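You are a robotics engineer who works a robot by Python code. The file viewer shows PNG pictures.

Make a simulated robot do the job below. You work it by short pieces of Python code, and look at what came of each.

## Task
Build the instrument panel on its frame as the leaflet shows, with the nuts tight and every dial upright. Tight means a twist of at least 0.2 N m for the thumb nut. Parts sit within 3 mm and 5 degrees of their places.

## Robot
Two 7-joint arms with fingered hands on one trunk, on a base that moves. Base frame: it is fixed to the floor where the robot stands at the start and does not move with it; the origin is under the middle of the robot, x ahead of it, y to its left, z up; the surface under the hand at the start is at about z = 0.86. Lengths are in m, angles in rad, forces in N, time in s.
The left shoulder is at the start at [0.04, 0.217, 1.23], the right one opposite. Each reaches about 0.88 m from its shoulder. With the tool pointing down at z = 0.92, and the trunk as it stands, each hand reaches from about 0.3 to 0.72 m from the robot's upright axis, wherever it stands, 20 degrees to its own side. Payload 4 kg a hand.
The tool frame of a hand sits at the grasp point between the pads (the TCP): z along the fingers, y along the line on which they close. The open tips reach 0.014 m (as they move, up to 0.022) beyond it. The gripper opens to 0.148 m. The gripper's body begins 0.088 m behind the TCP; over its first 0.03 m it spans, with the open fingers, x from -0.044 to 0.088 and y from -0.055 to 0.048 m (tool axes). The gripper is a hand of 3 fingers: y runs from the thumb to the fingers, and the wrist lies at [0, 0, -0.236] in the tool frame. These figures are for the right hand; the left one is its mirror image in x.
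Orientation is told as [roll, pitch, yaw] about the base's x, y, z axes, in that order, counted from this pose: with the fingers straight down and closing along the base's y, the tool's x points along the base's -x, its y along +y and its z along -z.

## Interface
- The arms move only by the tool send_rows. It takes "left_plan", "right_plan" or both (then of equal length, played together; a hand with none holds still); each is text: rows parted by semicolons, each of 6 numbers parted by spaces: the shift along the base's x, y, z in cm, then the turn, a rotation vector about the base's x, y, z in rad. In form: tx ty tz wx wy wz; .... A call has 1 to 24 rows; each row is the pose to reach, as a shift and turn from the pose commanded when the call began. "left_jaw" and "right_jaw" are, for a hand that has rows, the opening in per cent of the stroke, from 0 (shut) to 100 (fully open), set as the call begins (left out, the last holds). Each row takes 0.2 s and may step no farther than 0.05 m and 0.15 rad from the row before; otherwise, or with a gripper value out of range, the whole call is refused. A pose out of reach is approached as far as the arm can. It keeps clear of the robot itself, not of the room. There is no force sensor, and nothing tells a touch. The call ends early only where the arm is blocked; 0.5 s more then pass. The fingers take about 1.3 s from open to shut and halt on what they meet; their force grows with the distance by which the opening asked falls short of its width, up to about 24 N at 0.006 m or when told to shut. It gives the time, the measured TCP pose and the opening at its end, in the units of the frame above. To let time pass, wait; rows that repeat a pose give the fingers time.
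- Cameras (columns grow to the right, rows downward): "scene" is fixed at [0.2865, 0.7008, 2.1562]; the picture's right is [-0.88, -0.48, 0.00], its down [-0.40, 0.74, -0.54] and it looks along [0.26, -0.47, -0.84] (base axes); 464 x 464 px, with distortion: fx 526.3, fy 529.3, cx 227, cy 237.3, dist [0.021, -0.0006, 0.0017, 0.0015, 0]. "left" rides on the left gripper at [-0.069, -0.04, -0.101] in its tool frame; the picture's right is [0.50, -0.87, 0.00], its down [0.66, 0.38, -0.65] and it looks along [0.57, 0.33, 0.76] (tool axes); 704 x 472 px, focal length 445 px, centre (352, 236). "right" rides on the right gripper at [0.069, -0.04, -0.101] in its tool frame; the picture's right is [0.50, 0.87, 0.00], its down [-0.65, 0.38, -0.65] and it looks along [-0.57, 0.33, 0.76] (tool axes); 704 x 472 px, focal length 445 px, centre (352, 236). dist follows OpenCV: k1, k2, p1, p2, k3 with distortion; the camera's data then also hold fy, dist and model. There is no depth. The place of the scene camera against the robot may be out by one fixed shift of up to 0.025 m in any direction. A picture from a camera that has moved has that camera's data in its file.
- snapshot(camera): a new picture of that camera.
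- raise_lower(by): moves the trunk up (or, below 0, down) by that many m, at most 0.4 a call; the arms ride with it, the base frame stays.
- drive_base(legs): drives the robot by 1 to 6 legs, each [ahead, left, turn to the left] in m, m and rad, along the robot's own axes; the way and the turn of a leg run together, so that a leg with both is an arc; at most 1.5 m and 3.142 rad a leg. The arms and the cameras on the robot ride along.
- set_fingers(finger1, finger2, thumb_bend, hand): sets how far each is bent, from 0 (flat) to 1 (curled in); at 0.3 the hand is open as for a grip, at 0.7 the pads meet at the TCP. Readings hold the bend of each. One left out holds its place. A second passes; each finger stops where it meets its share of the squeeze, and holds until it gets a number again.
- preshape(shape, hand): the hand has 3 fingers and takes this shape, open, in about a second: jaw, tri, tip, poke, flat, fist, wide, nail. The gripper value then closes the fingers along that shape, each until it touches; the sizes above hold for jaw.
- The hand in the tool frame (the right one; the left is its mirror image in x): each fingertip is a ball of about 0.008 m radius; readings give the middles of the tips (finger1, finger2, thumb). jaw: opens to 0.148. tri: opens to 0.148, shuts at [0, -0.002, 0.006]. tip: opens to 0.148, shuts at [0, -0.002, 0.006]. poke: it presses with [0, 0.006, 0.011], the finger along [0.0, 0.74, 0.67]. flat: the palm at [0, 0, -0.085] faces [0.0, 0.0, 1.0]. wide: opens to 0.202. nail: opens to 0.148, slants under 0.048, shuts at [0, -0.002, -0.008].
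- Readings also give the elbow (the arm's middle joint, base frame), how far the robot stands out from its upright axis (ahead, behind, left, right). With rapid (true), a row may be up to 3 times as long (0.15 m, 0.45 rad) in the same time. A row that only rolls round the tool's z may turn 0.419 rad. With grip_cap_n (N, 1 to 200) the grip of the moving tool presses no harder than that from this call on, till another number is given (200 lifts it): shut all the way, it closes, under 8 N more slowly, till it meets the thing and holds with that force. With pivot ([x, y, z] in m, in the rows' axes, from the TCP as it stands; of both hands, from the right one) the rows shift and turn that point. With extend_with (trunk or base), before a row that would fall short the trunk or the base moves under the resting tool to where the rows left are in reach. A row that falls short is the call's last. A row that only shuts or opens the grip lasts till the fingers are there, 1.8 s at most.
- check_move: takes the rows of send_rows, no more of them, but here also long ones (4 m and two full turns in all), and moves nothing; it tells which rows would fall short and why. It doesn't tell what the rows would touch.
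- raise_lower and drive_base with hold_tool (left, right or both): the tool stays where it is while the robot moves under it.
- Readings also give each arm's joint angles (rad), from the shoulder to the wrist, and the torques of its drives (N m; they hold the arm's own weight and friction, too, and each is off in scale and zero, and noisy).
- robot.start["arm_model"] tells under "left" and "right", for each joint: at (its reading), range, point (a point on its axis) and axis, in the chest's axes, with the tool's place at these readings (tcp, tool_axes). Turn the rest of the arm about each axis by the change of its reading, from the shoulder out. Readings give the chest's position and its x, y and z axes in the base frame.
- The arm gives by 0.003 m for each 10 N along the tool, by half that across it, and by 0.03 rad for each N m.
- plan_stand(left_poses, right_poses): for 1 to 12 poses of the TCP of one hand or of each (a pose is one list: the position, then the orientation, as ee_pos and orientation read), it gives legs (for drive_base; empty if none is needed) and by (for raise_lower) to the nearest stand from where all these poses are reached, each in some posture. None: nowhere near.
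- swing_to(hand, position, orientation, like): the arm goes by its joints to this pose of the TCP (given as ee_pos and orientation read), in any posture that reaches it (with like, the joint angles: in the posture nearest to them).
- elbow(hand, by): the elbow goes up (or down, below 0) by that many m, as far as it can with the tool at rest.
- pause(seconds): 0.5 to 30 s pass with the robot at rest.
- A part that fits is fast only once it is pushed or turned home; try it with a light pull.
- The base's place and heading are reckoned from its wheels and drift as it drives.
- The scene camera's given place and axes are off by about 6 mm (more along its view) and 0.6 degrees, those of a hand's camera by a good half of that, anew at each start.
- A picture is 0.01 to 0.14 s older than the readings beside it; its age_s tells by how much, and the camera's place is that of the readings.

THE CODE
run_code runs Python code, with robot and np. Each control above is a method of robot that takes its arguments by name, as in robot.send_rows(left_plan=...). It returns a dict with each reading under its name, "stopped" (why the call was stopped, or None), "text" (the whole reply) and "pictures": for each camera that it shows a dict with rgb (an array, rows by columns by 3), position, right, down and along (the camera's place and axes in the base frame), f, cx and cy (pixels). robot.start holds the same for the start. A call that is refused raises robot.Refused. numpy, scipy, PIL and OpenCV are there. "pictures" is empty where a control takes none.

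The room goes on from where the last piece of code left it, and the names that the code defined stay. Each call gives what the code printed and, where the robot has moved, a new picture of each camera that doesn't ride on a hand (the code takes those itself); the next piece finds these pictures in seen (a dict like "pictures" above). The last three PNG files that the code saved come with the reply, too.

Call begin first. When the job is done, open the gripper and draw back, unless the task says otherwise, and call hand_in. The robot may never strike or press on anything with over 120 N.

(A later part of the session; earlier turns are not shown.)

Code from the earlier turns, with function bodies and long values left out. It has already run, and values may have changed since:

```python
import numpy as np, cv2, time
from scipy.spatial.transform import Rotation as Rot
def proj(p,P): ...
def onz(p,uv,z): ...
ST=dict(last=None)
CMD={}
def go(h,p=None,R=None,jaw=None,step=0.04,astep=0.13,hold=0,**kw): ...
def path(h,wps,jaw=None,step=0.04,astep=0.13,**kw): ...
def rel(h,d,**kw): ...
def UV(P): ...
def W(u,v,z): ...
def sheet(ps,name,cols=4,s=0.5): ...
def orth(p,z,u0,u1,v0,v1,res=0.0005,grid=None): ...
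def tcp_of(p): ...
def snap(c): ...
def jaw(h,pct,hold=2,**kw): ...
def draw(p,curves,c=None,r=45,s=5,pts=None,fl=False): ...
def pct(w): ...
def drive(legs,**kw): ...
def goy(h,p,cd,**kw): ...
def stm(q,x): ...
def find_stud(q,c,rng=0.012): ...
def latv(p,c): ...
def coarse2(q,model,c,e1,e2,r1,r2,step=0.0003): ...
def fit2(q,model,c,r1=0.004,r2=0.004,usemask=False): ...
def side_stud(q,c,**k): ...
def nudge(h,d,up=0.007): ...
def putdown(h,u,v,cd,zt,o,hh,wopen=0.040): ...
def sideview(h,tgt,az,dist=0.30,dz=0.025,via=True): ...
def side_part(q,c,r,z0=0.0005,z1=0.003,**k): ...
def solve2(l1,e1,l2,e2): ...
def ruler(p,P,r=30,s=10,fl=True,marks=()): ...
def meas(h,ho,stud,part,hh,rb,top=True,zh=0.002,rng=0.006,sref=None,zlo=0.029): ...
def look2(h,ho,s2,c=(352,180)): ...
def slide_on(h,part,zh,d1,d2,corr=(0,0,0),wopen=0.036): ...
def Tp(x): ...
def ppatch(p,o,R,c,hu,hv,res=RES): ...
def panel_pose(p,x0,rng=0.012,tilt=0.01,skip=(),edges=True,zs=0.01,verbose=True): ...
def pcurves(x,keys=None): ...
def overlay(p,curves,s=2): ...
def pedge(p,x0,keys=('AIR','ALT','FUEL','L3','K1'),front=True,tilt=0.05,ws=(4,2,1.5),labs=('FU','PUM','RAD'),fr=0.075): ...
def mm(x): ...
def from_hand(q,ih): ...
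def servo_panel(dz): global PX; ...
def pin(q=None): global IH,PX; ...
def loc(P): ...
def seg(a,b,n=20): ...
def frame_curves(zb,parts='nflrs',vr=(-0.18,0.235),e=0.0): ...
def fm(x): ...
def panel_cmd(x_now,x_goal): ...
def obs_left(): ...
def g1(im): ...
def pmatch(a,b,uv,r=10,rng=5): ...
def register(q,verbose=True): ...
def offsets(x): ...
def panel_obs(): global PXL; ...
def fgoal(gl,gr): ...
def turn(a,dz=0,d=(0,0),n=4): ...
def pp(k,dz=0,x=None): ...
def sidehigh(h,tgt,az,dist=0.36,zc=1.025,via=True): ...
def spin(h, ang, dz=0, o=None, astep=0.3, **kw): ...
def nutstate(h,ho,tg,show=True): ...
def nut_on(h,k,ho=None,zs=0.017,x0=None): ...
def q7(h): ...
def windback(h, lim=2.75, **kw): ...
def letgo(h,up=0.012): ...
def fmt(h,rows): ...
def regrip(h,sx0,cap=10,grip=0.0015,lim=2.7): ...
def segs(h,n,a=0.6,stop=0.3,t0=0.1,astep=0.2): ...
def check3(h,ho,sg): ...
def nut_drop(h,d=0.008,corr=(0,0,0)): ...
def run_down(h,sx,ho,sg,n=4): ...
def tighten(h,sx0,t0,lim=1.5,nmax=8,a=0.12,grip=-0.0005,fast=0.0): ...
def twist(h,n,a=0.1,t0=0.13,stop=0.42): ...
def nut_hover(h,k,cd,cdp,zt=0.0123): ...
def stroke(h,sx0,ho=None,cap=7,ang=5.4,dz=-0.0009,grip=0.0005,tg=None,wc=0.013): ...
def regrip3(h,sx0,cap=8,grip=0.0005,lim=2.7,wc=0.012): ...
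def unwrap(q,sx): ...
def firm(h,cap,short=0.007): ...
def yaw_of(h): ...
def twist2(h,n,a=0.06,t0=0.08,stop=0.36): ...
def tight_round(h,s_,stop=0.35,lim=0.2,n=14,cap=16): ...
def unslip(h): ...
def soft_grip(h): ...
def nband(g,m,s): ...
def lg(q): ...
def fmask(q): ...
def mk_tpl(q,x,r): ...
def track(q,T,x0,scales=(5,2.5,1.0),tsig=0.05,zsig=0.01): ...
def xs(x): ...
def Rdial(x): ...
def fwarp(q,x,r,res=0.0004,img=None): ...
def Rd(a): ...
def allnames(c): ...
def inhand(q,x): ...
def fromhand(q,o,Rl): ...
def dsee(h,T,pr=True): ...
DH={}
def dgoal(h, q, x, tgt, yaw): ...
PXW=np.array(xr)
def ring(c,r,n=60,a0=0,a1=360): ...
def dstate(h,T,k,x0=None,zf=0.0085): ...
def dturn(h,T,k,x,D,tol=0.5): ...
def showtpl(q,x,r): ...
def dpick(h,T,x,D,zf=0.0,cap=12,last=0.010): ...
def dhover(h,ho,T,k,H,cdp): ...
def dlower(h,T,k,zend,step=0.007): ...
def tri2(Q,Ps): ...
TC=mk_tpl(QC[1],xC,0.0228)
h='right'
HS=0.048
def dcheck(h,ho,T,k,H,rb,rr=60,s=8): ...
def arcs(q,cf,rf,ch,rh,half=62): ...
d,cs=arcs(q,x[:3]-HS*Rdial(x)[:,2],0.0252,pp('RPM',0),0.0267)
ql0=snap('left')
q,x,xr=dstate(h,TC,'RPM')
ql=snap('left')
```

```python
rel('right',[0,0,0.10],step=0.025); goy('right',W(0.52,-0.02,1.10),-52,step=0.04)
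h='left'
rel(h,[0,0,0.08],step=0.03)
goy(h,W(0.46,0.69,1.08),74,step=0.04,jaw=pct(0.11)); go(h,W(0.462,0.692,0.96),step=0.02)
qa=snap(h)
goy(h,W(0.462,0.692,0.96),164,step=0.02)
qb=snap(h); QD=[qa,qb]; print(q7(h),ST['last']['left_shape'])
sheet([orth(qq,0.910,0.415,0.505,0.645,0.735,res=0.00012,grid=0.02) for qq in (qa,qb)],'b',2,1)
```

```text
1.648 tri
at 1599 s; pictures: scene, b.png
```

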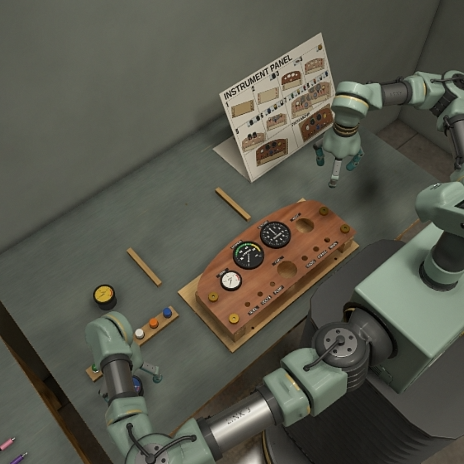

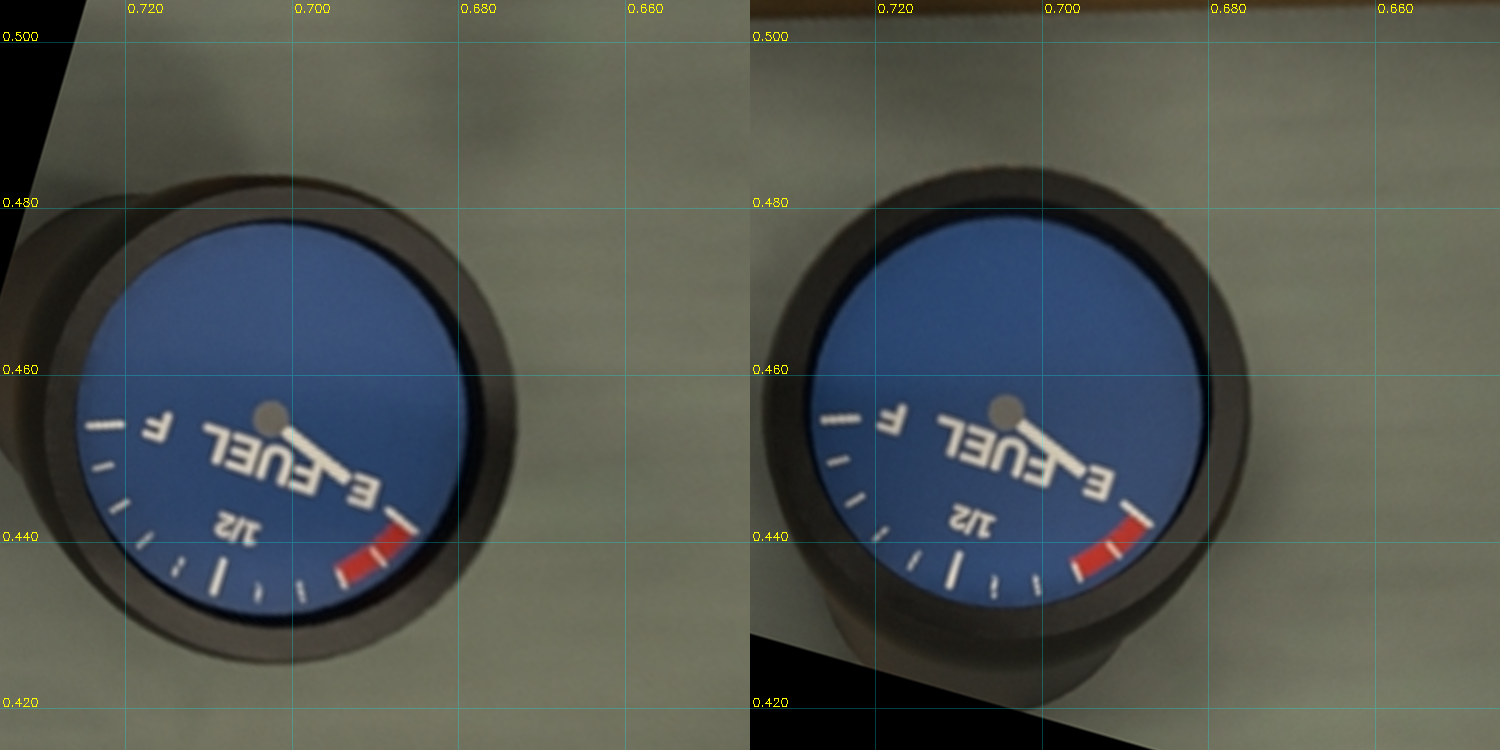

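```python
c=tri2(QD,[W(0.45478,0.70254,0.910),W(0.45556,0.70422,0.910)]); print(UV(c))
xD=np.r_[onz(QD[1],proj(QD[1],W(0.45556,0.70422,0.910)),c[2]),np.radians(162.0),0,0]
TD=mk_tpl(QD[1],xD,0.0228); x=track(QD[0],TD,xD); print(UV(xD[:3]),xs(x)); im1=showtpl(QD[1],xD,0.032)
q,x=dpick(h,TD,xD,0.060,zf=-0.0005,cap=10,last=0.018)
sheet([im1,cv2.resize(draw(q,[],(352,236),236,2),im1.shape[:2])],'a',2,0.9)
```

```text
[0.455  0.7039 0.9121]
[0.4546 0.7044 0.9121] [0.4552 0.7034 0.9126] yaw 161.7 tilt 0.1 -0.4 ncc 0.986 vis 1.0
[0.4547 0.7042 0.9117] yaw 161.9 tilt 0.0 -0.1 ncc 0.996 vis 1.0
[0.4542 0.7036 0.9104] yaw 161.9 tilt 0.1 -0.2 ncc 0.991 vis 1.0 [ 0.1 -0.2 21.2]
[0.4547 0.7035 0.9115] yaw 161.9 tilt -0.0 -0.2 ncc 0.985 vis 1.0 [ 1.1 -0.  -2.3]
[0.4547 0.7034 0.9114] yaw 161.9 tilt 0.0 -0.2 ncc 0.985 vis 1.0 in hand [ 0.7 -0.2 -2. ] w 0.0639
    [[-0.035, 0.0202, 0.0057], [0.0349, 0.0196, 0.0058], [-0.0005, -0.0409, 0.0057]]
[0.4542 0.7038 0.9114] yaw 162.1 tilt 0.0 -0.2 ncc 0.984 vis 1.0 in hand [ 0.3 -0.7 -1.9] w 0.0593
    [[-0.0332, 0.0188, 0.0059], [0.0326, 0.0188, 0.006], [-0.0001, -0.0377, 0.0057]]
[0.4539 0.7038 0.9115] yaw 162.2 tilt 0.0 -0.2 ncc 0.983 vis 1.0 in hand [ 0.  -0.8 -2.2] w 0.0566
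    [[-0.0299, 0.0167, 0.0057], [0.0296, 0.0177, 0.0062], [0.0001, -0.0359, 0.0048]]
[0.4537 0.7037 0.9116] yaw 162.2 tilt 0.1 -0.1 ncc 0.984 vis 1.0 in hand [-0.2 -0.8 -2.3] w 0.0545
    [[-0.0284, 0.017, 0.0056], [0.0305, 0.0166, 0.0063], [-0.0003, -0.0352, 0.005]]
[0.4538 0.7041 0.9178] yaw 162.3 tilt 0.2 0.1 ncc 0.984 vis 1.0 in hand [-0.1 -0.7 -2.1] w 0.0547
[0.4535 0.7041 0.918 ] yaw 161.8 tilt -0.1 -0.5 ncc 0.99 vis 1.0 in hand [-0.4 -1.  -2.2] w 0.0549
at 1612 s; pictures: scene, a.png
```

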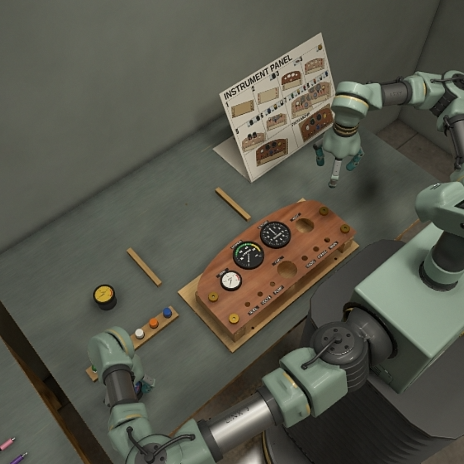

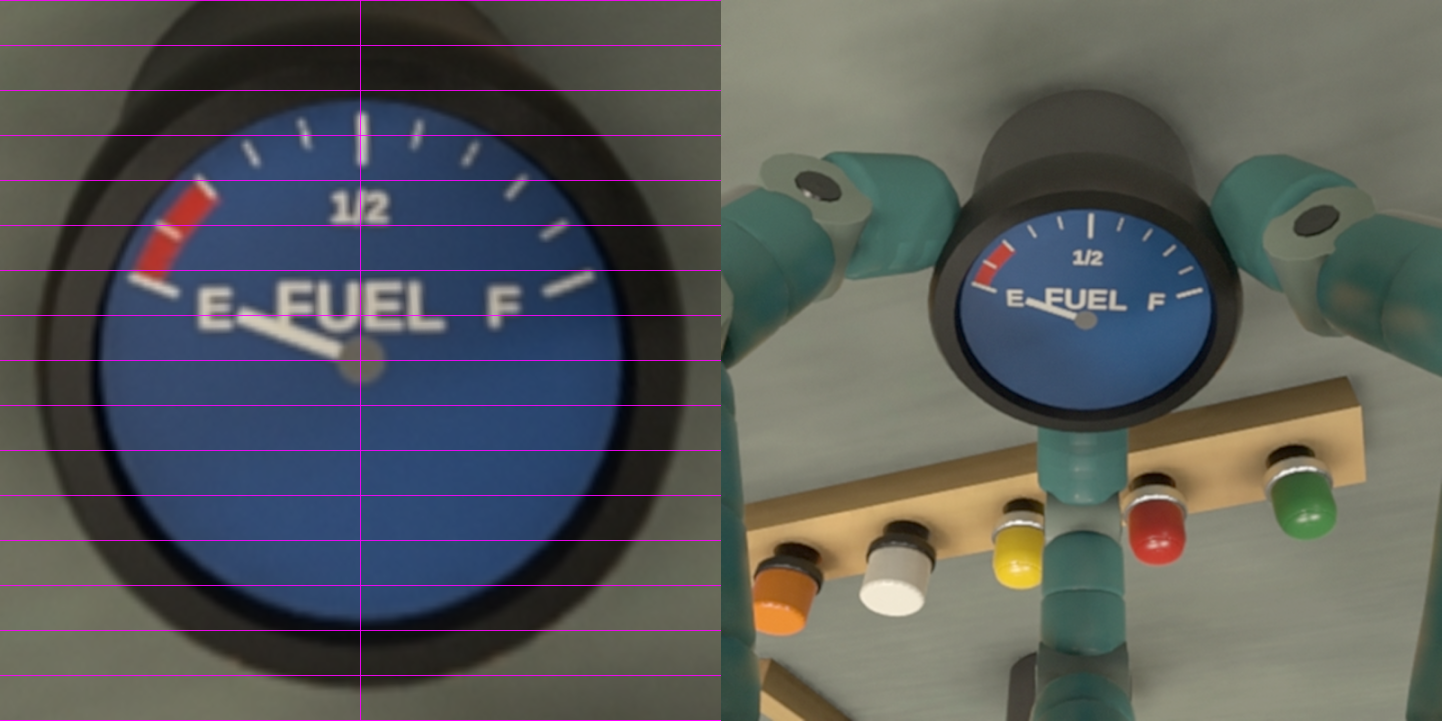

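```python
h='left'
rel(h,[0,0,0.14],step=0.02); q,x=dsee(h,TD)
sidehigh('right',pp('FUEL',0.01),-90,dist=0.32)
goy(h,W(0.47,0.52,1.06),3,step=0.03)
q,x,xr=dhover(h,'right',TD,'FUEL',HS,3)
d,cs=arcs(q,x[:3]-HS*Rdial(x)[:,2],0.0252,pp('FUEL',0,xr),0.0267); print(UV(d)*1000)
```

```text
[0.4531 0.7035 1.058 ] yaw 161.9 tilt -0.1 -0.6 ncc 0.989 vis 1.0 in hand [-0.3 -0.9 -2.2] w 0.0549
observer tips [[0.402, 0.006, 1.0], [0.437, 0.048, 1.047], [0.473, 0.007, 1.0]]
[0.436  0.2068 1.0463] yaw 0.6 tilt -0.1 -0.0 ncc 0.926 vis 1.0 in hand [-0.1 -0.4 -1.8] w 0.0539
labels ['FU2', 'MAI'] rms 0.0 pose [ 0.4596  0.2077  0.9421  0.0216 -0.0002 -0.0013]
[0.4365 0.2079 1.021 ] yaw 1.2 tilt -0.9 0.6 ncc 0.892 vis 1.0 in hand [-0.   0.  -1.2] w 0.0532
few labels []
[0.4372 0.2076 1.0021] yaw 1.4 tilt -0.3 -0.0 ncc 0.919 vis 1.0 in hand [-0.2 -0.1 -1.5] w 0.0536
few labels []
foot-hole [ 0.3  0.  11.8] (panel assumed) side px/mm 10.78 right= [1.   0.01 0.  ]
  arc [-0.15  0.96] (0.22, 39, 40)
  arc [-1.12  0.39] (0.11, 40, 40)
  foot-hole lateral 0.96 along [-0.04  1.   -0.  ] radial 0.85
[ 0.8  1.  11.8]
at 1631 s; pictures: scene, a.png
```

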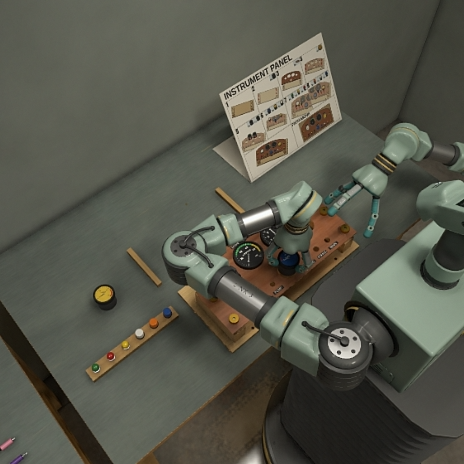

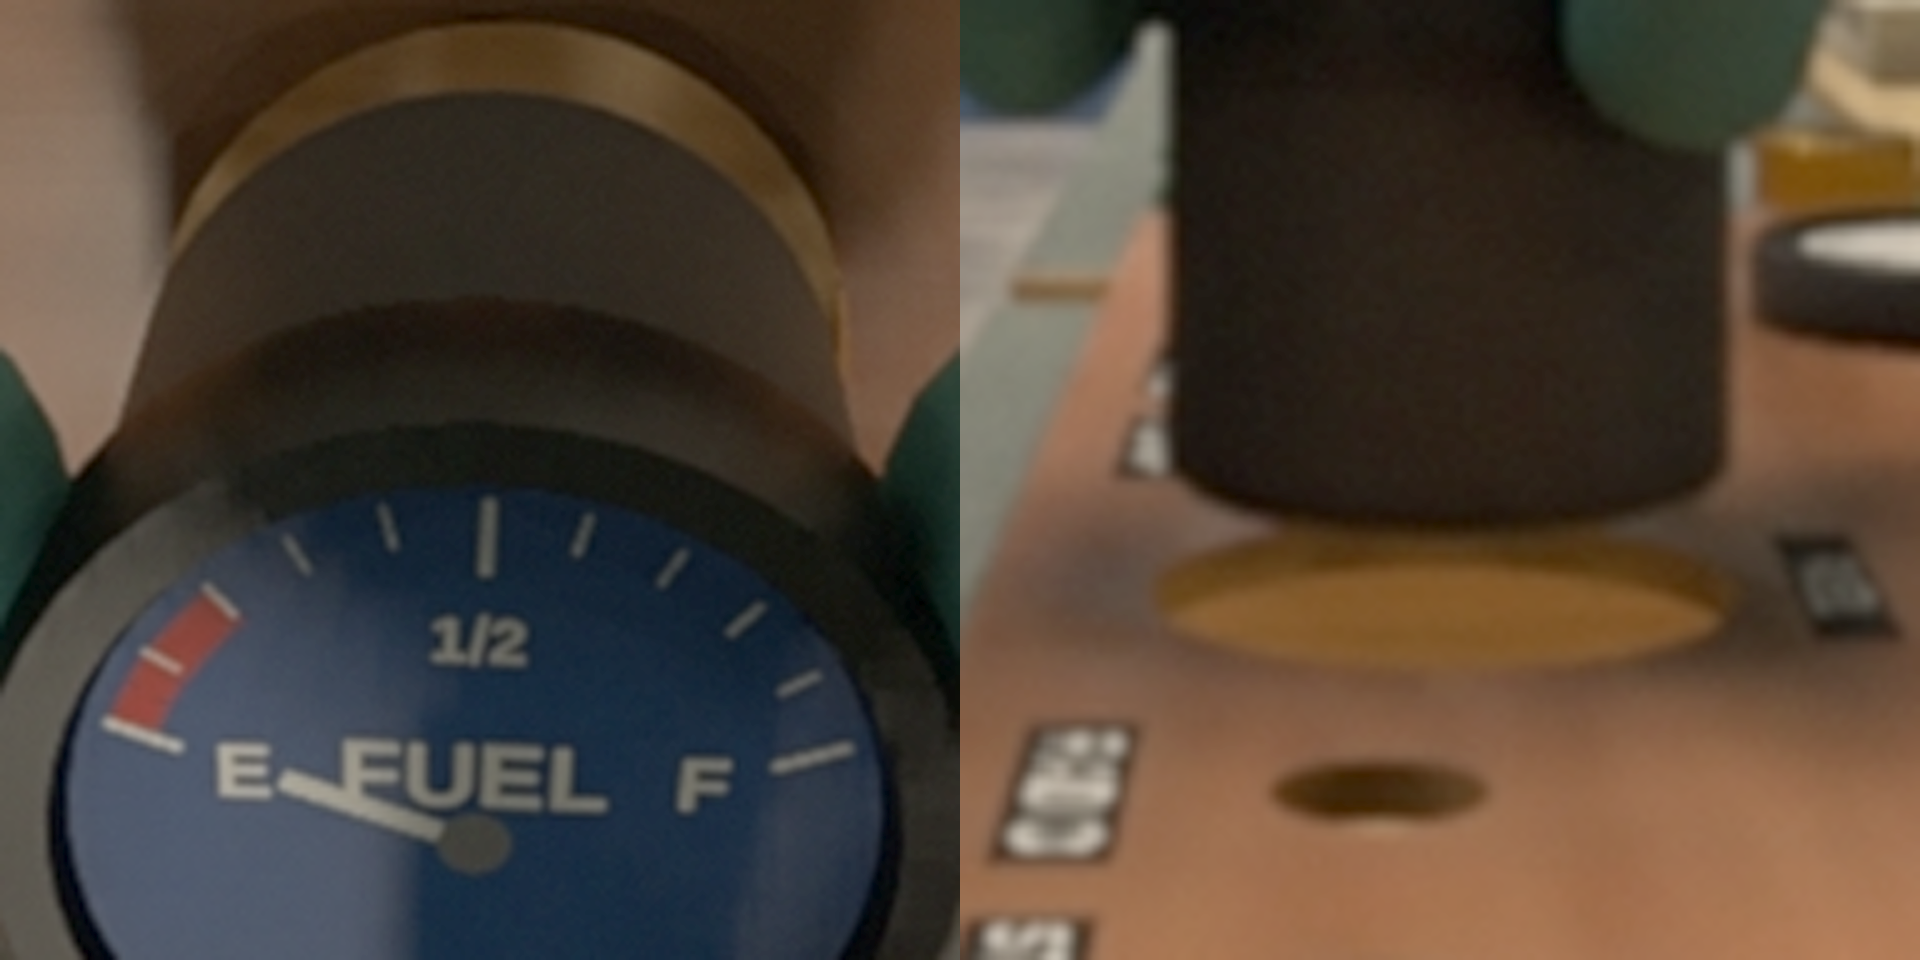

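```python
nudge(h,W(-0.0005,-0.0010,-0.009)); q,x,xr=dcheck(h,'right',TD,'FUEL',HS,0)
d,cs=arcs(q,x[:3]-HS*Rdial(x)[:,2],0.0252,pp('FUEL',0,xr),0.0267); print(UV(d)*1000)
```

```text
[0.436  0.2073 0.9931] yaw 1.6 tilt -0.1 -0.1 ncc 0.92 vis 1.0 in hand [ 0.  -0.3 -1.6] w 0.0535
few labels []
foot-hole [-0.9 -0.2  2.8] (panel assumed) side px/mm 10.72 right= [1.   0.01 0.  ]
  arc [0.03 1.04] (0.24, 40, 40)
  arc [-0.05 -0.51] (0.12, 40, 40)
  foot-hole lateral -0.08 along [-0.04  1.   -0.  ] radial 0.61
[ 0.6 -0.1  2.8]
at 1632 s; pictures: scene, a.png
```

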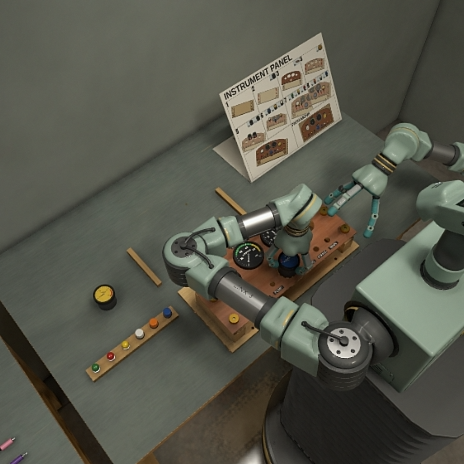

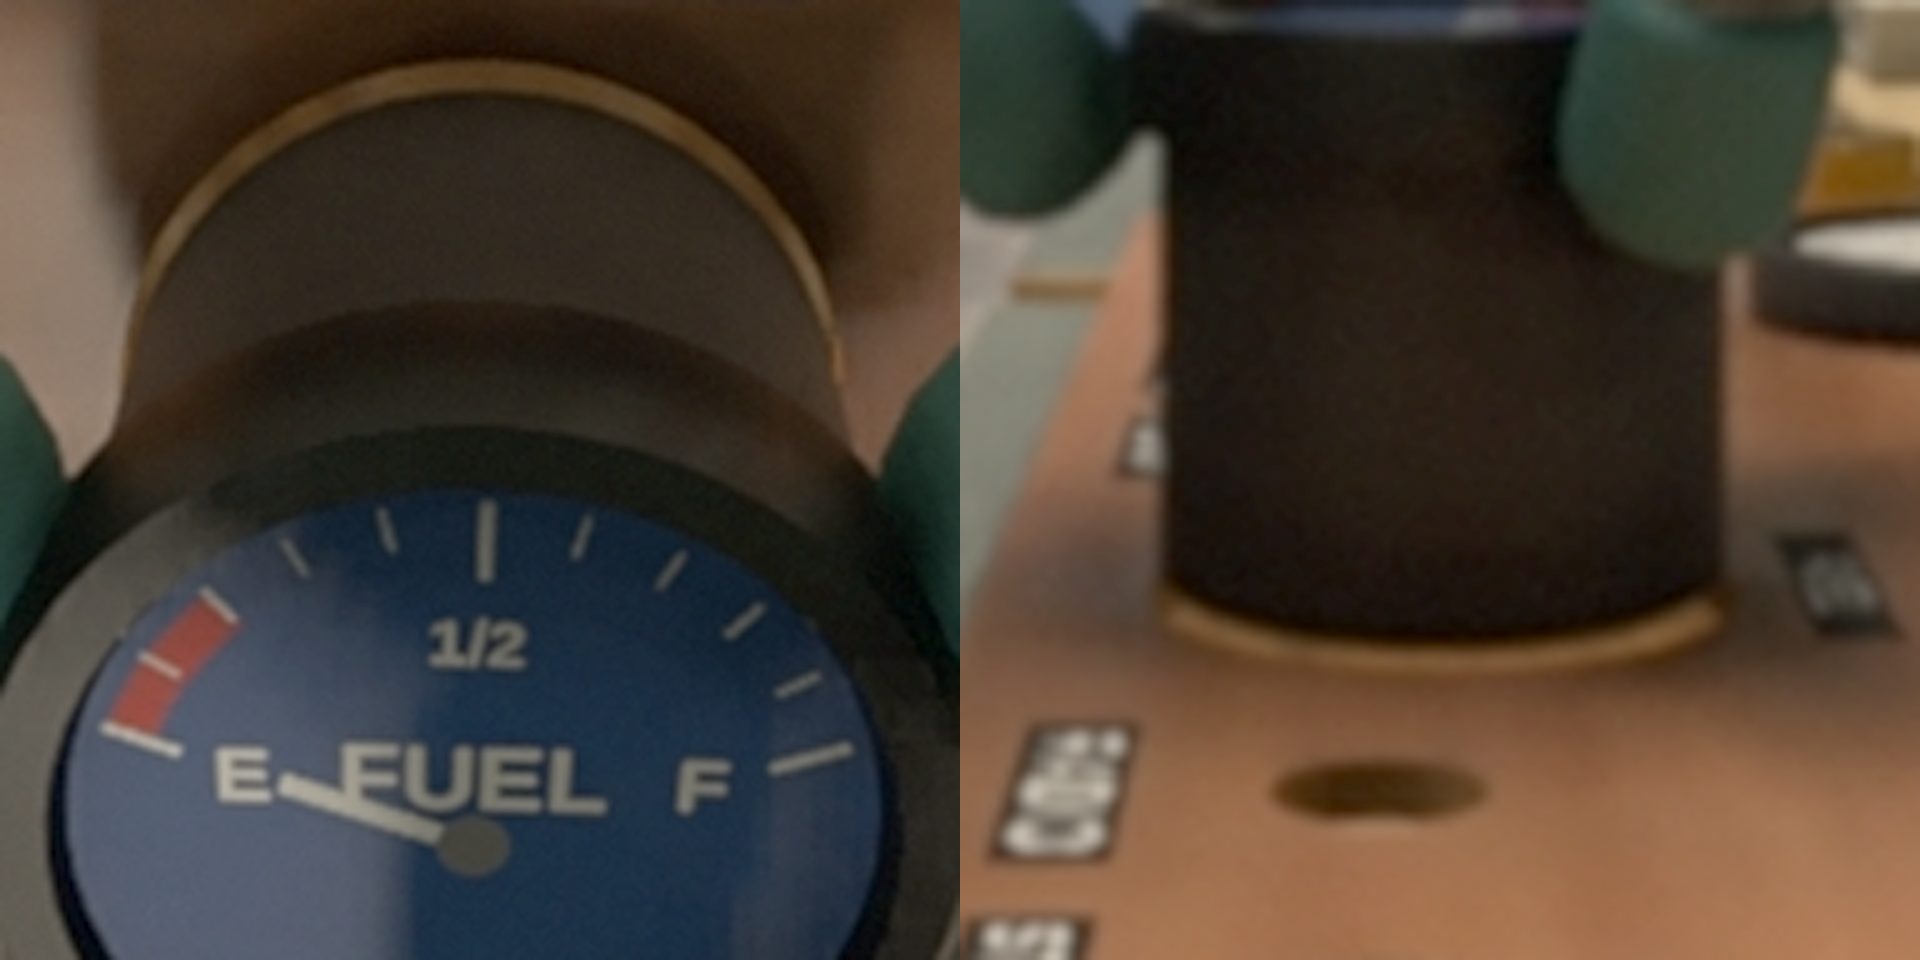

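```python
def dlower(h,T,k,zend,step=0.007):
    o0,R0=DH[h]
    while True:
        left=CMD[h][0][2]-zend
        if left<0.0003: break
        rel(h,[0,0,-min(step,left)],step=0.002,free=False); q,x=dsee(h,T); o,R=DH[h]
        lag=tcp_of(q)[0][2]-CMD[h][0][2]; da=np.degrees(np.linalg.norm(Rot.from_matrix(R@R0.T).as_rotvec()[:2])); print('    lag',round(lag*1000,1),'tilt in hand',round(da,1),ST['last'][h+'_joint torques'])
        assert -0.0015<o[2]-o0[2]<0.004 and lag<0.003 and da<2.5 and track.ncc>0.6,'changed'
    return q,x
q,x=dlower(h,TD,'FUEL',0.9425+0.0158)
ql0=snap('right')
jaw(h,pct(0.068),hold=3); rel(h,[0,0,0.02],step=0.005)
q,x,xr=dstate(h,TD,'FUEL')
ql=snap('right'); sheet([draw(ql0,[],proj(ql,pp('FUEL',0.01)),80,6,fl=True),draw(q,[],(352,200),200,2.4),draw(ql,[],proj(ql,pp('FUEL',0.01)),80,6,fl=True)],'a',3,0.6)
```

```text
[0.4362 0.2073 0.985 ] yaw 1.6 tilt 0.0 -0.0 ncc 0.921 vis 1.0 in hand [ 0.  -0.3 -1.6] w 0.0535
    lag -0.9 tilt in hand 0.0 [16.75, -1.61, 5.33, 0.73, -0.18, 0.02, 0.15]
[0.4365 0.207  0.9784] yaw 1.5 tilt 0.3 -0.2 ncc 0.922 vis 1.0 in hand [-0.1 -0.4 -1.7] w 0.0521
    lag -0.6 tilt in hand 0.4 [16.71, -0.42, 5.46, 1.4, -0.17, 0.03, 0.18]
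[0.436  0.2063 0.972 ] yaw 1.4 tilt 0.3 -0.2 ncc 0.922 vis 1.0 in hand [-0.  -0.4 -1.7] w 0.0518
    lag 0.1 tilt in hand 0.5 [16.7, -0.46, 5.36, 1.46, -0.19, 0.09, 0.18]
[0.436  0.2068 0.9655] yaw 1.4 tilt 0.4 -0.2 ncc 0.92 vis 1.0 in hand [-0.  -0.4 -1.6] w 0.0518
    lag 0.6 tilt in hand 0.5 [16.6, -0.29, 5.41, 0.97, -0.18, 0.0, 0.16]
[0.4362 0.2066 0.9596] yaw 1.4 tilt 0.4 -0.2 ncc 0.923 vis 1.0 in hand [-0.  -0.4 -1.6] w 0.0518
    lag -0.3 tilt in hand 0.5 [16.6, -1.38, 5.29, 1.09, -0.14, 0.01, 0.1]
FUEL offset [0.3 0.1 7.8] yaw vs panel -0.3 (panel 1.2 True) [0.4366 0.2074 0.9515] yaw 0.8 tilt -0.1 0.2 ncc 0.916 vis 1.0
at 1641 s; pictures: scene, a.png
```

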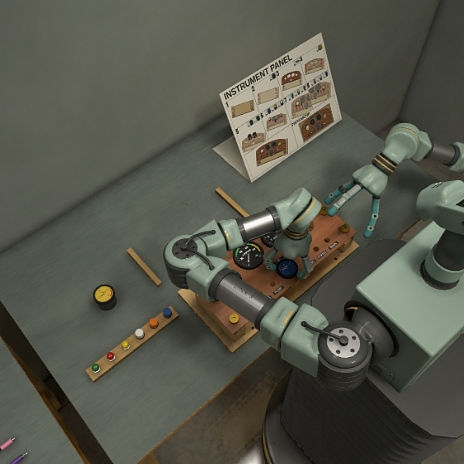

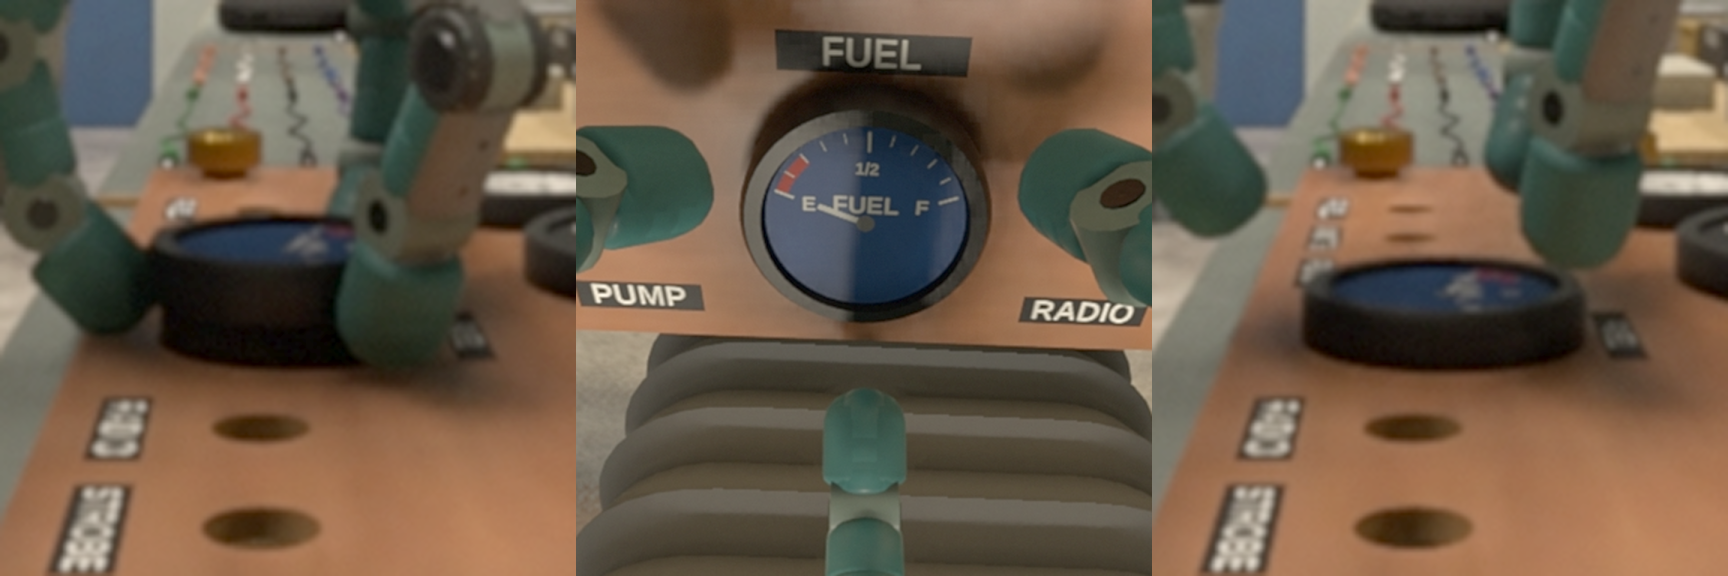

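```python
rel('left',[0,0,0.10],step=0.025); rel('right',[0,0,0.09],step=0.03)
goy('left',W(0.55,0.45,1.10),-69,step=0.04)
goy('right',W(0.52,-0.15,1.12),-60,step=0.04)
drive([[0.024,0.10,0]])
h='left'
go(h,W(0.715,0.62,1.06),step=0.04,jaw=pct(0.11)); go(h,W(0.718,0.622,0.96),step=0.02)
qa=snap(h)
goy(h,W(0.718,0.622,0.96),21,step=0.02)
qb=snap(h); QE=[qa,qb]; print(q7(h),ST['last']['left_shape'])
sheet([orth(qq,0.911,0.675,0.765,0.58,0.67,res=0.00012,grid=0.02) for qq in (qa,qb)],'b',2,1)
```

```text
base u,v,head [0.1162 0.284 ] 0.8 trunk [-0.422, 0.084] [0.536, 0.276, 0.552, 0.601]
-0.766 tri
at 1659 s; pictures: scene, b.png
```

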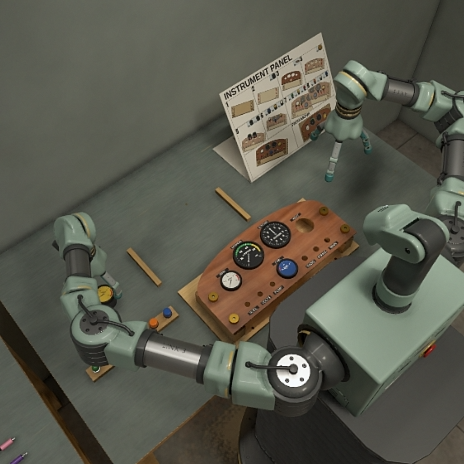

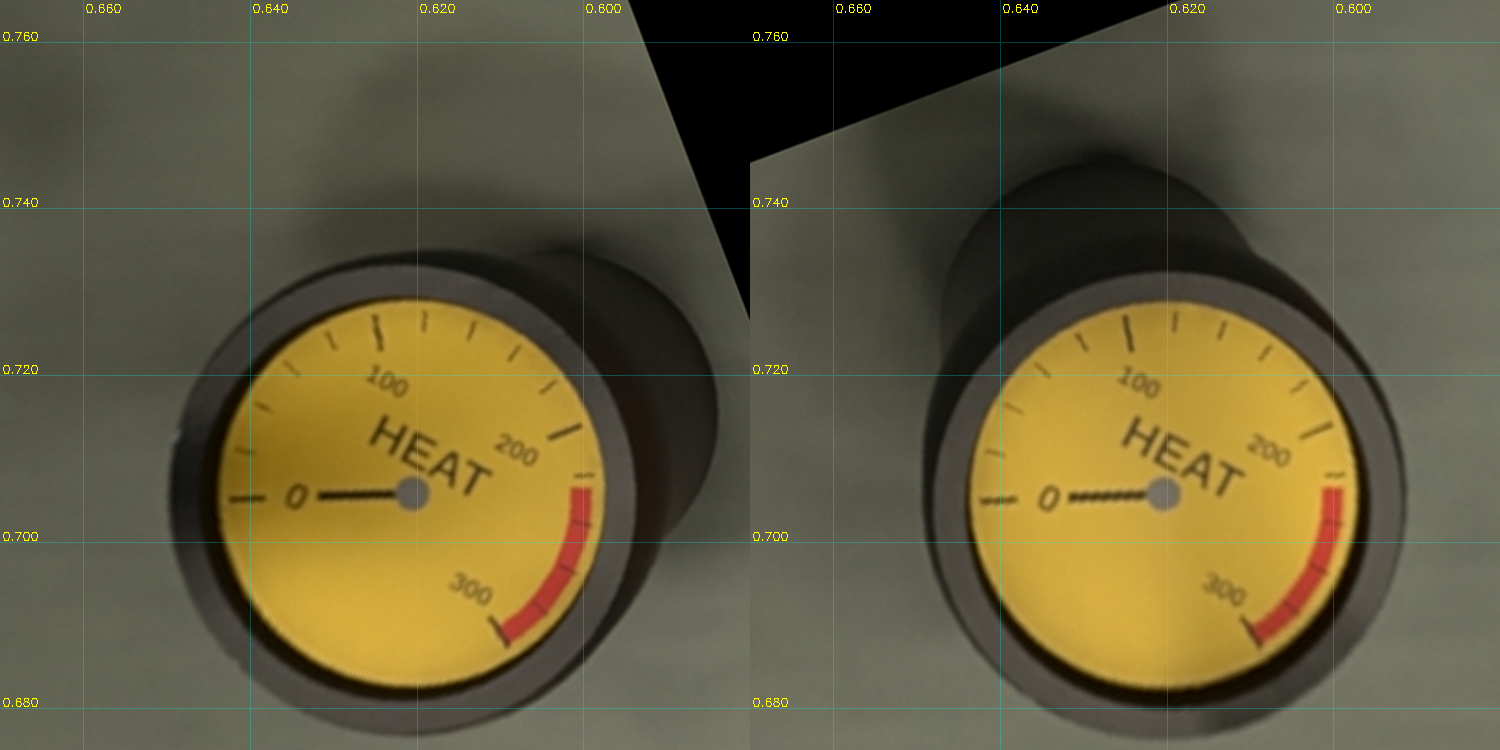

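```python
c=tri2(QE,[W(0.70578,0.6205,0.911),W(0.70566,0.62038,0.911)]); print(UV(c))
xE=np.r_[onz(QE[1],proj(QE[1],W(0.70566,0.62038,0.911)),c[2]),np.radians(-27.5),0,0]
TE=mk_tpl(QE[1],xE,0.0228); x=track(QE[0],TE,xE); print(UV(xE[:3]),xs(x)); im1=showtpl(QE[1],xE,0.032)
q,x=dpick(h,TE,xE,0.060,zf=-0.0005,cap=10,last=0.018)
sheet([im1,cv2.resize(draw(q,[],(352,236),236,2),im1.shape[:2])],'a',2,0.9)
```

```text
[0.7058 0.6204 0.9112]
[0.7058 0.6204 0.9112] [0.7059 0.6203 0.9116] yaw -27.8 tilt -0.3 -0.4 ncc 0.972 vis 1.0
[0.7058 0.6205 0.9113] yaw -27.7 tilt -0.0 -0.1 ncc 0.992 vis 1.0
[0.7055 0.6202 0.9102] yaw -27.7 tilt -0.1 0.1 ncc 0.976 vis 1.0 [ 0.4  0.2 21. ]
[0.7054 0.6199 0.9109] yaw -27.8 tilt -0.2 -0.1 ncc 0.969 vis 1.0 [-0.2 -0.7 -1. ]
[0.7055 0.6203 0.9114] yaw -27.8 tilt -0.1 -0.1 ncc 0.97 vis 1.0 in hand [-0.6 -0.6 -1.4] w 0.0631
    [[-0.0353, 0.0203, 0.0062], [0.0347, 0.0208, 0.0062], [0.0001, -0.0398, 0.0056]]
[0.7053 0.6198 0.9113] yaw -27.7 tilt -0.1 -0.0 ncc 0.969 vis 1.0 in hand [-0.2 -0.7 -1.3] w 0.0572
    [[-0.0329, 0.0181, 0.0062], [0.0322, 0.0174, 0.0054], [0.0006, -0.0365, 0.0063]]
[0.7052 0.6201 0.9114] yaw -27.9 tilt -0.0 -0.1 ncc 0.969 vis 1.0 in hand [-0.3 -0.5 -1.3] w 0.0552
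    [[-0.0319, 0.0176, 0.0061], [0.0306, 0.0182, 0.0058], [0.0006, -0.0367, 0.0068]]
[0.7053 0.6202 0.9115] yaw -28.2 tilt -0.2 0.3 ncc 0.969 vis 1.0 in hand [-0.4 -0.4 -1.9] w 0.0534
    [[-0.0299, 0.0167, 0.0047], [0.0294, 0.0172, 0.006], [0.0003, -0.0342, 0.0055]]
[0.7063 0.6211 0.9174] yaw -28.2 tilt -0.1 0.4 ncc 0.968 vis 1.0 in hand [-0.5 -0.4 -1.8] w 0.0534
[0.7061 0.6211 0.9174] yaw -28.2 tilt -0.1 0.4 ncc 0.968 vis 1.0 in hand [-0.4 -0.4 -1.8] w 0.0534
at 1670 s; pictures: scene, a.png
```

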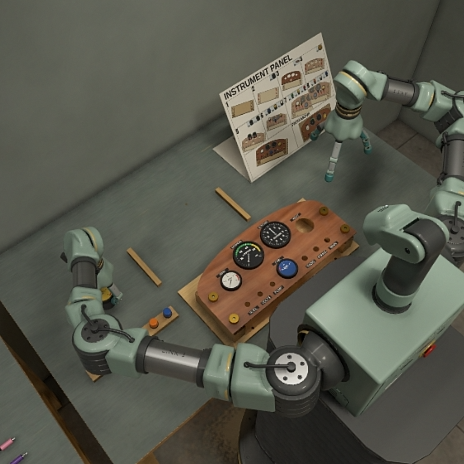

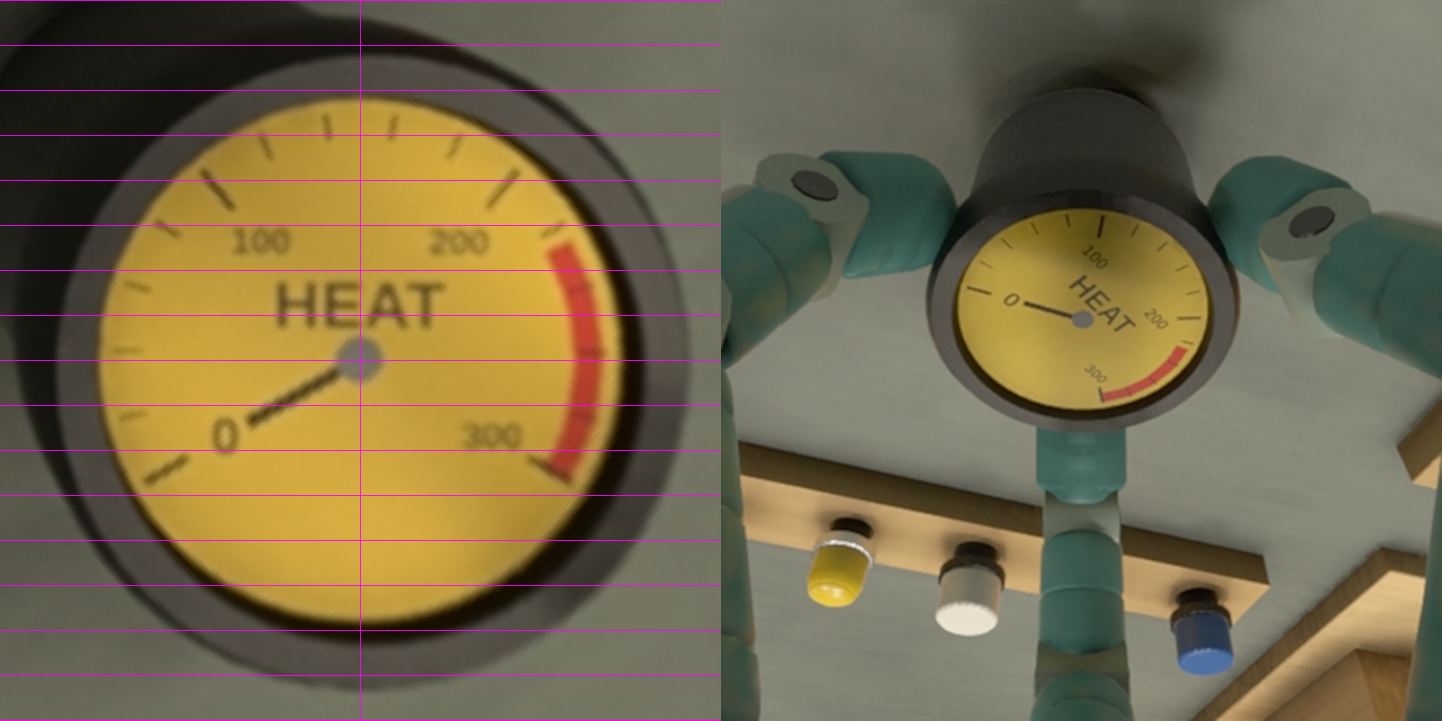

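```python
h='left'
rel(h,[0,0,0.14],step=0.02); q,x=dsee(h,TE)
sidehigh('right',pp('HEAT',0.01),-95,dist=0.30)
goy(h,W(0.53,0.30,1.06),50,step=0.03)
q,x=dsee(h,TE); xr=panel_pose(q,PXW,rng=0.012,tilt=0.002); ql=snap('right'); xl=panel_pose(ql,PXW,rng=0.012,tilt=0.002)
if xr is not None: PXW=np.array(xr)
q,x,xr=dhover(h,'right',TE,'HEAT',HS,50)
d,cs=arcs(q,x[:3]-HS*Rdial(x)[:,2],0.0252,pp('HEAT',0,xr),0.0267); print(UV(d)*1000)
```

```text
[0.7061 0.6203 1.0583] yaw -28.0 tilt 0.1 0.2 ncc 0.974 vis 1.0 in hand [-0.3 -0.5 -1.6] w 0.0535
observer tips [[0.422, -0.115, 0.984], [0.499, -0.041, 1.077], [0.564, -0.127, 0.985]]
[0.5306 0.3015 1.0636] yaw 0.8 tilt -0.5 0.7 ncc 0.969 vis 1.0 in hand [-0.3 -1.2 -1.6] w 0.0533
labels ['AIR', 'HEAT', 'PUM', 'STR', 'MAI'] rms 0.03 pose [ 0.4609  0.209   0.9434  0.0219 -0.0004  0.0003]
few labels []
[0.5118 0.0742 1.0487] yaw 0.7 tilt -0.3 0.3 ncc 0.954 vis 1.0 in hand [-0.2 -1.2 -1.4] w 0.0533
labels ['RAD', 'MAI'] rms 0.0 pose [ 0.4618  0.209   0.9429  0.0206 -0.0004  0.0003]
[0.5114 0.073  1.0204] yaw 1.1 tilt -0.2 0.3 ncc 0.957 vis 1.0 in hand [-0.2 -1.2 -1.5] w 0.0533
labels ['RAD', 'MAI'] rms 0.0 pose [ 0.4614  0.2094  0.9423  0.0213 -0.0004  0.0003]
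[0.5111 0.0741 1.0016] yaw 1.8 tilt 0.8 -0.9 ncc 0.961 vis 1.0 in hand [ 0.1 -0.6 -1.4] w 0.0528
few labels ['MAI']
foot-hole [ 0.9  1.6 10.2] (panel assumed) side px/mm 11.32 right= [ 1.   -0.08  0.01]
  arc [0.01 0.88] (0.24, 35, 40)
  arc [-0.71  1.03] (0.12, 39, 40)
  foot-hole lateral 1.01 along [-0.77  0.64  0.  ] radial 1.69
[ 0.3  1.9 10.2]
at 1687 s; pictures: scene, a.png
```

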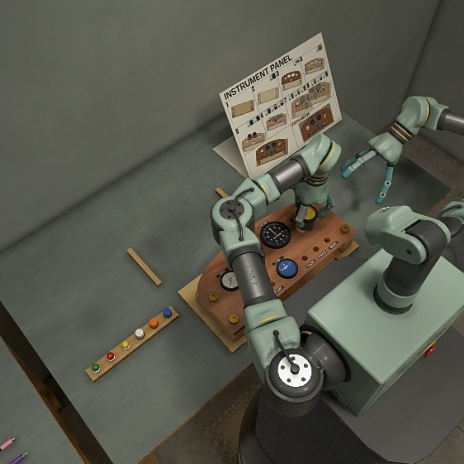

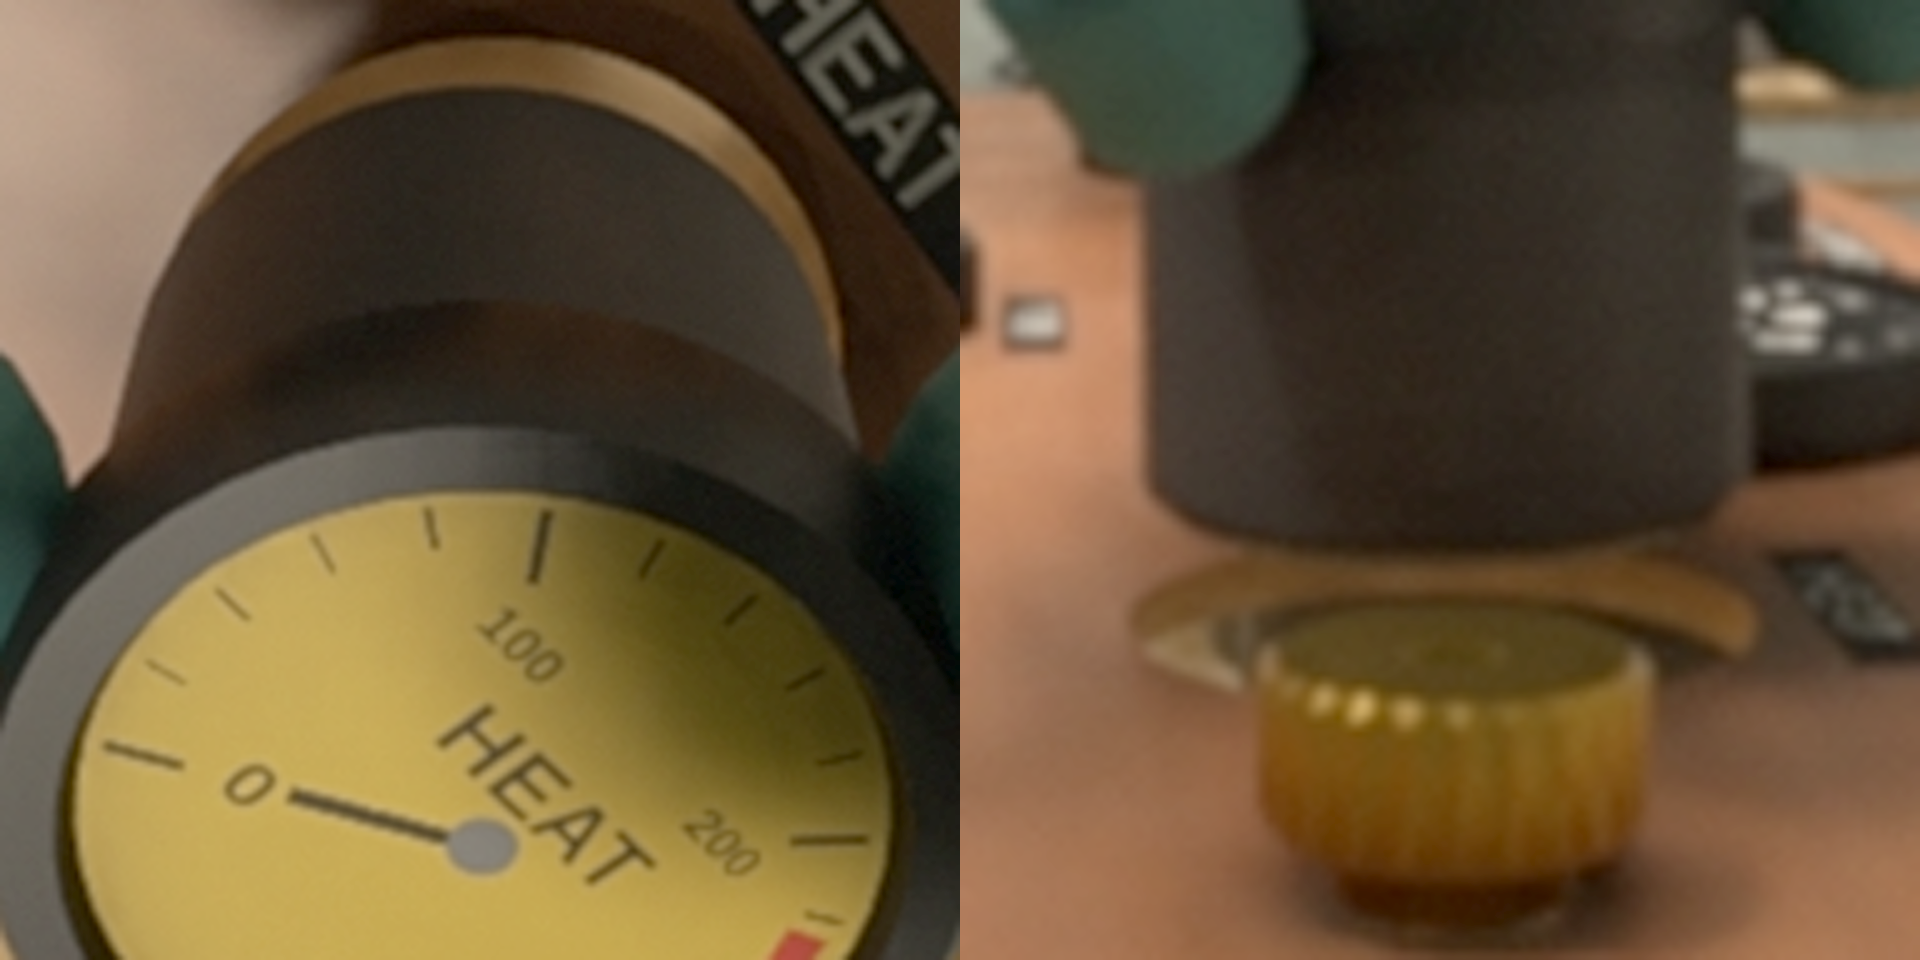

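```python
foot=x[:3]-HS*Rdial(x)[:,2]; tgt=foot-np.r_[d[:2],0]+[0,0,HS-0.0075]
p,R=dgoal(h,q,x,tgt,0.0215); path(h,[(p+[0,0,0.010],R),(p,R)],step=0.0035)
q,x,xr=dcheck(h,'right',TE,'HEAT',HS,0)
d,cs=arcs(q,x[:3]-HS*Rdial(x)[:,2],0.0252,pp('HEAT',0,xr),0.0267); print(UV(d)*1000)
```

```text
[0.5111 0.073  0.9948] yaw 0.9 tilt -0.1 -0.3 ncc 0.972 vis 1.0 in hand [-0.1 -0.7 -1.4] w 0.0528
few labels ['MAI']
foot-hole [ 0.3 -0.2  3.4] (panel assumed) side px/mm 11.34 right= [ 1.   -0.08  0.01]
  arc [0.16 0.96] (0.24, 37, 40)
  arc [-0.81  0.54] (0.14, 40, 40)
  foot-hole lateral 0.56 along [-0.76  0.64  0.  ] radial 0.45
[-0.1  0.7  3.4]
at 1688 s; pictures: scene, a.png
```

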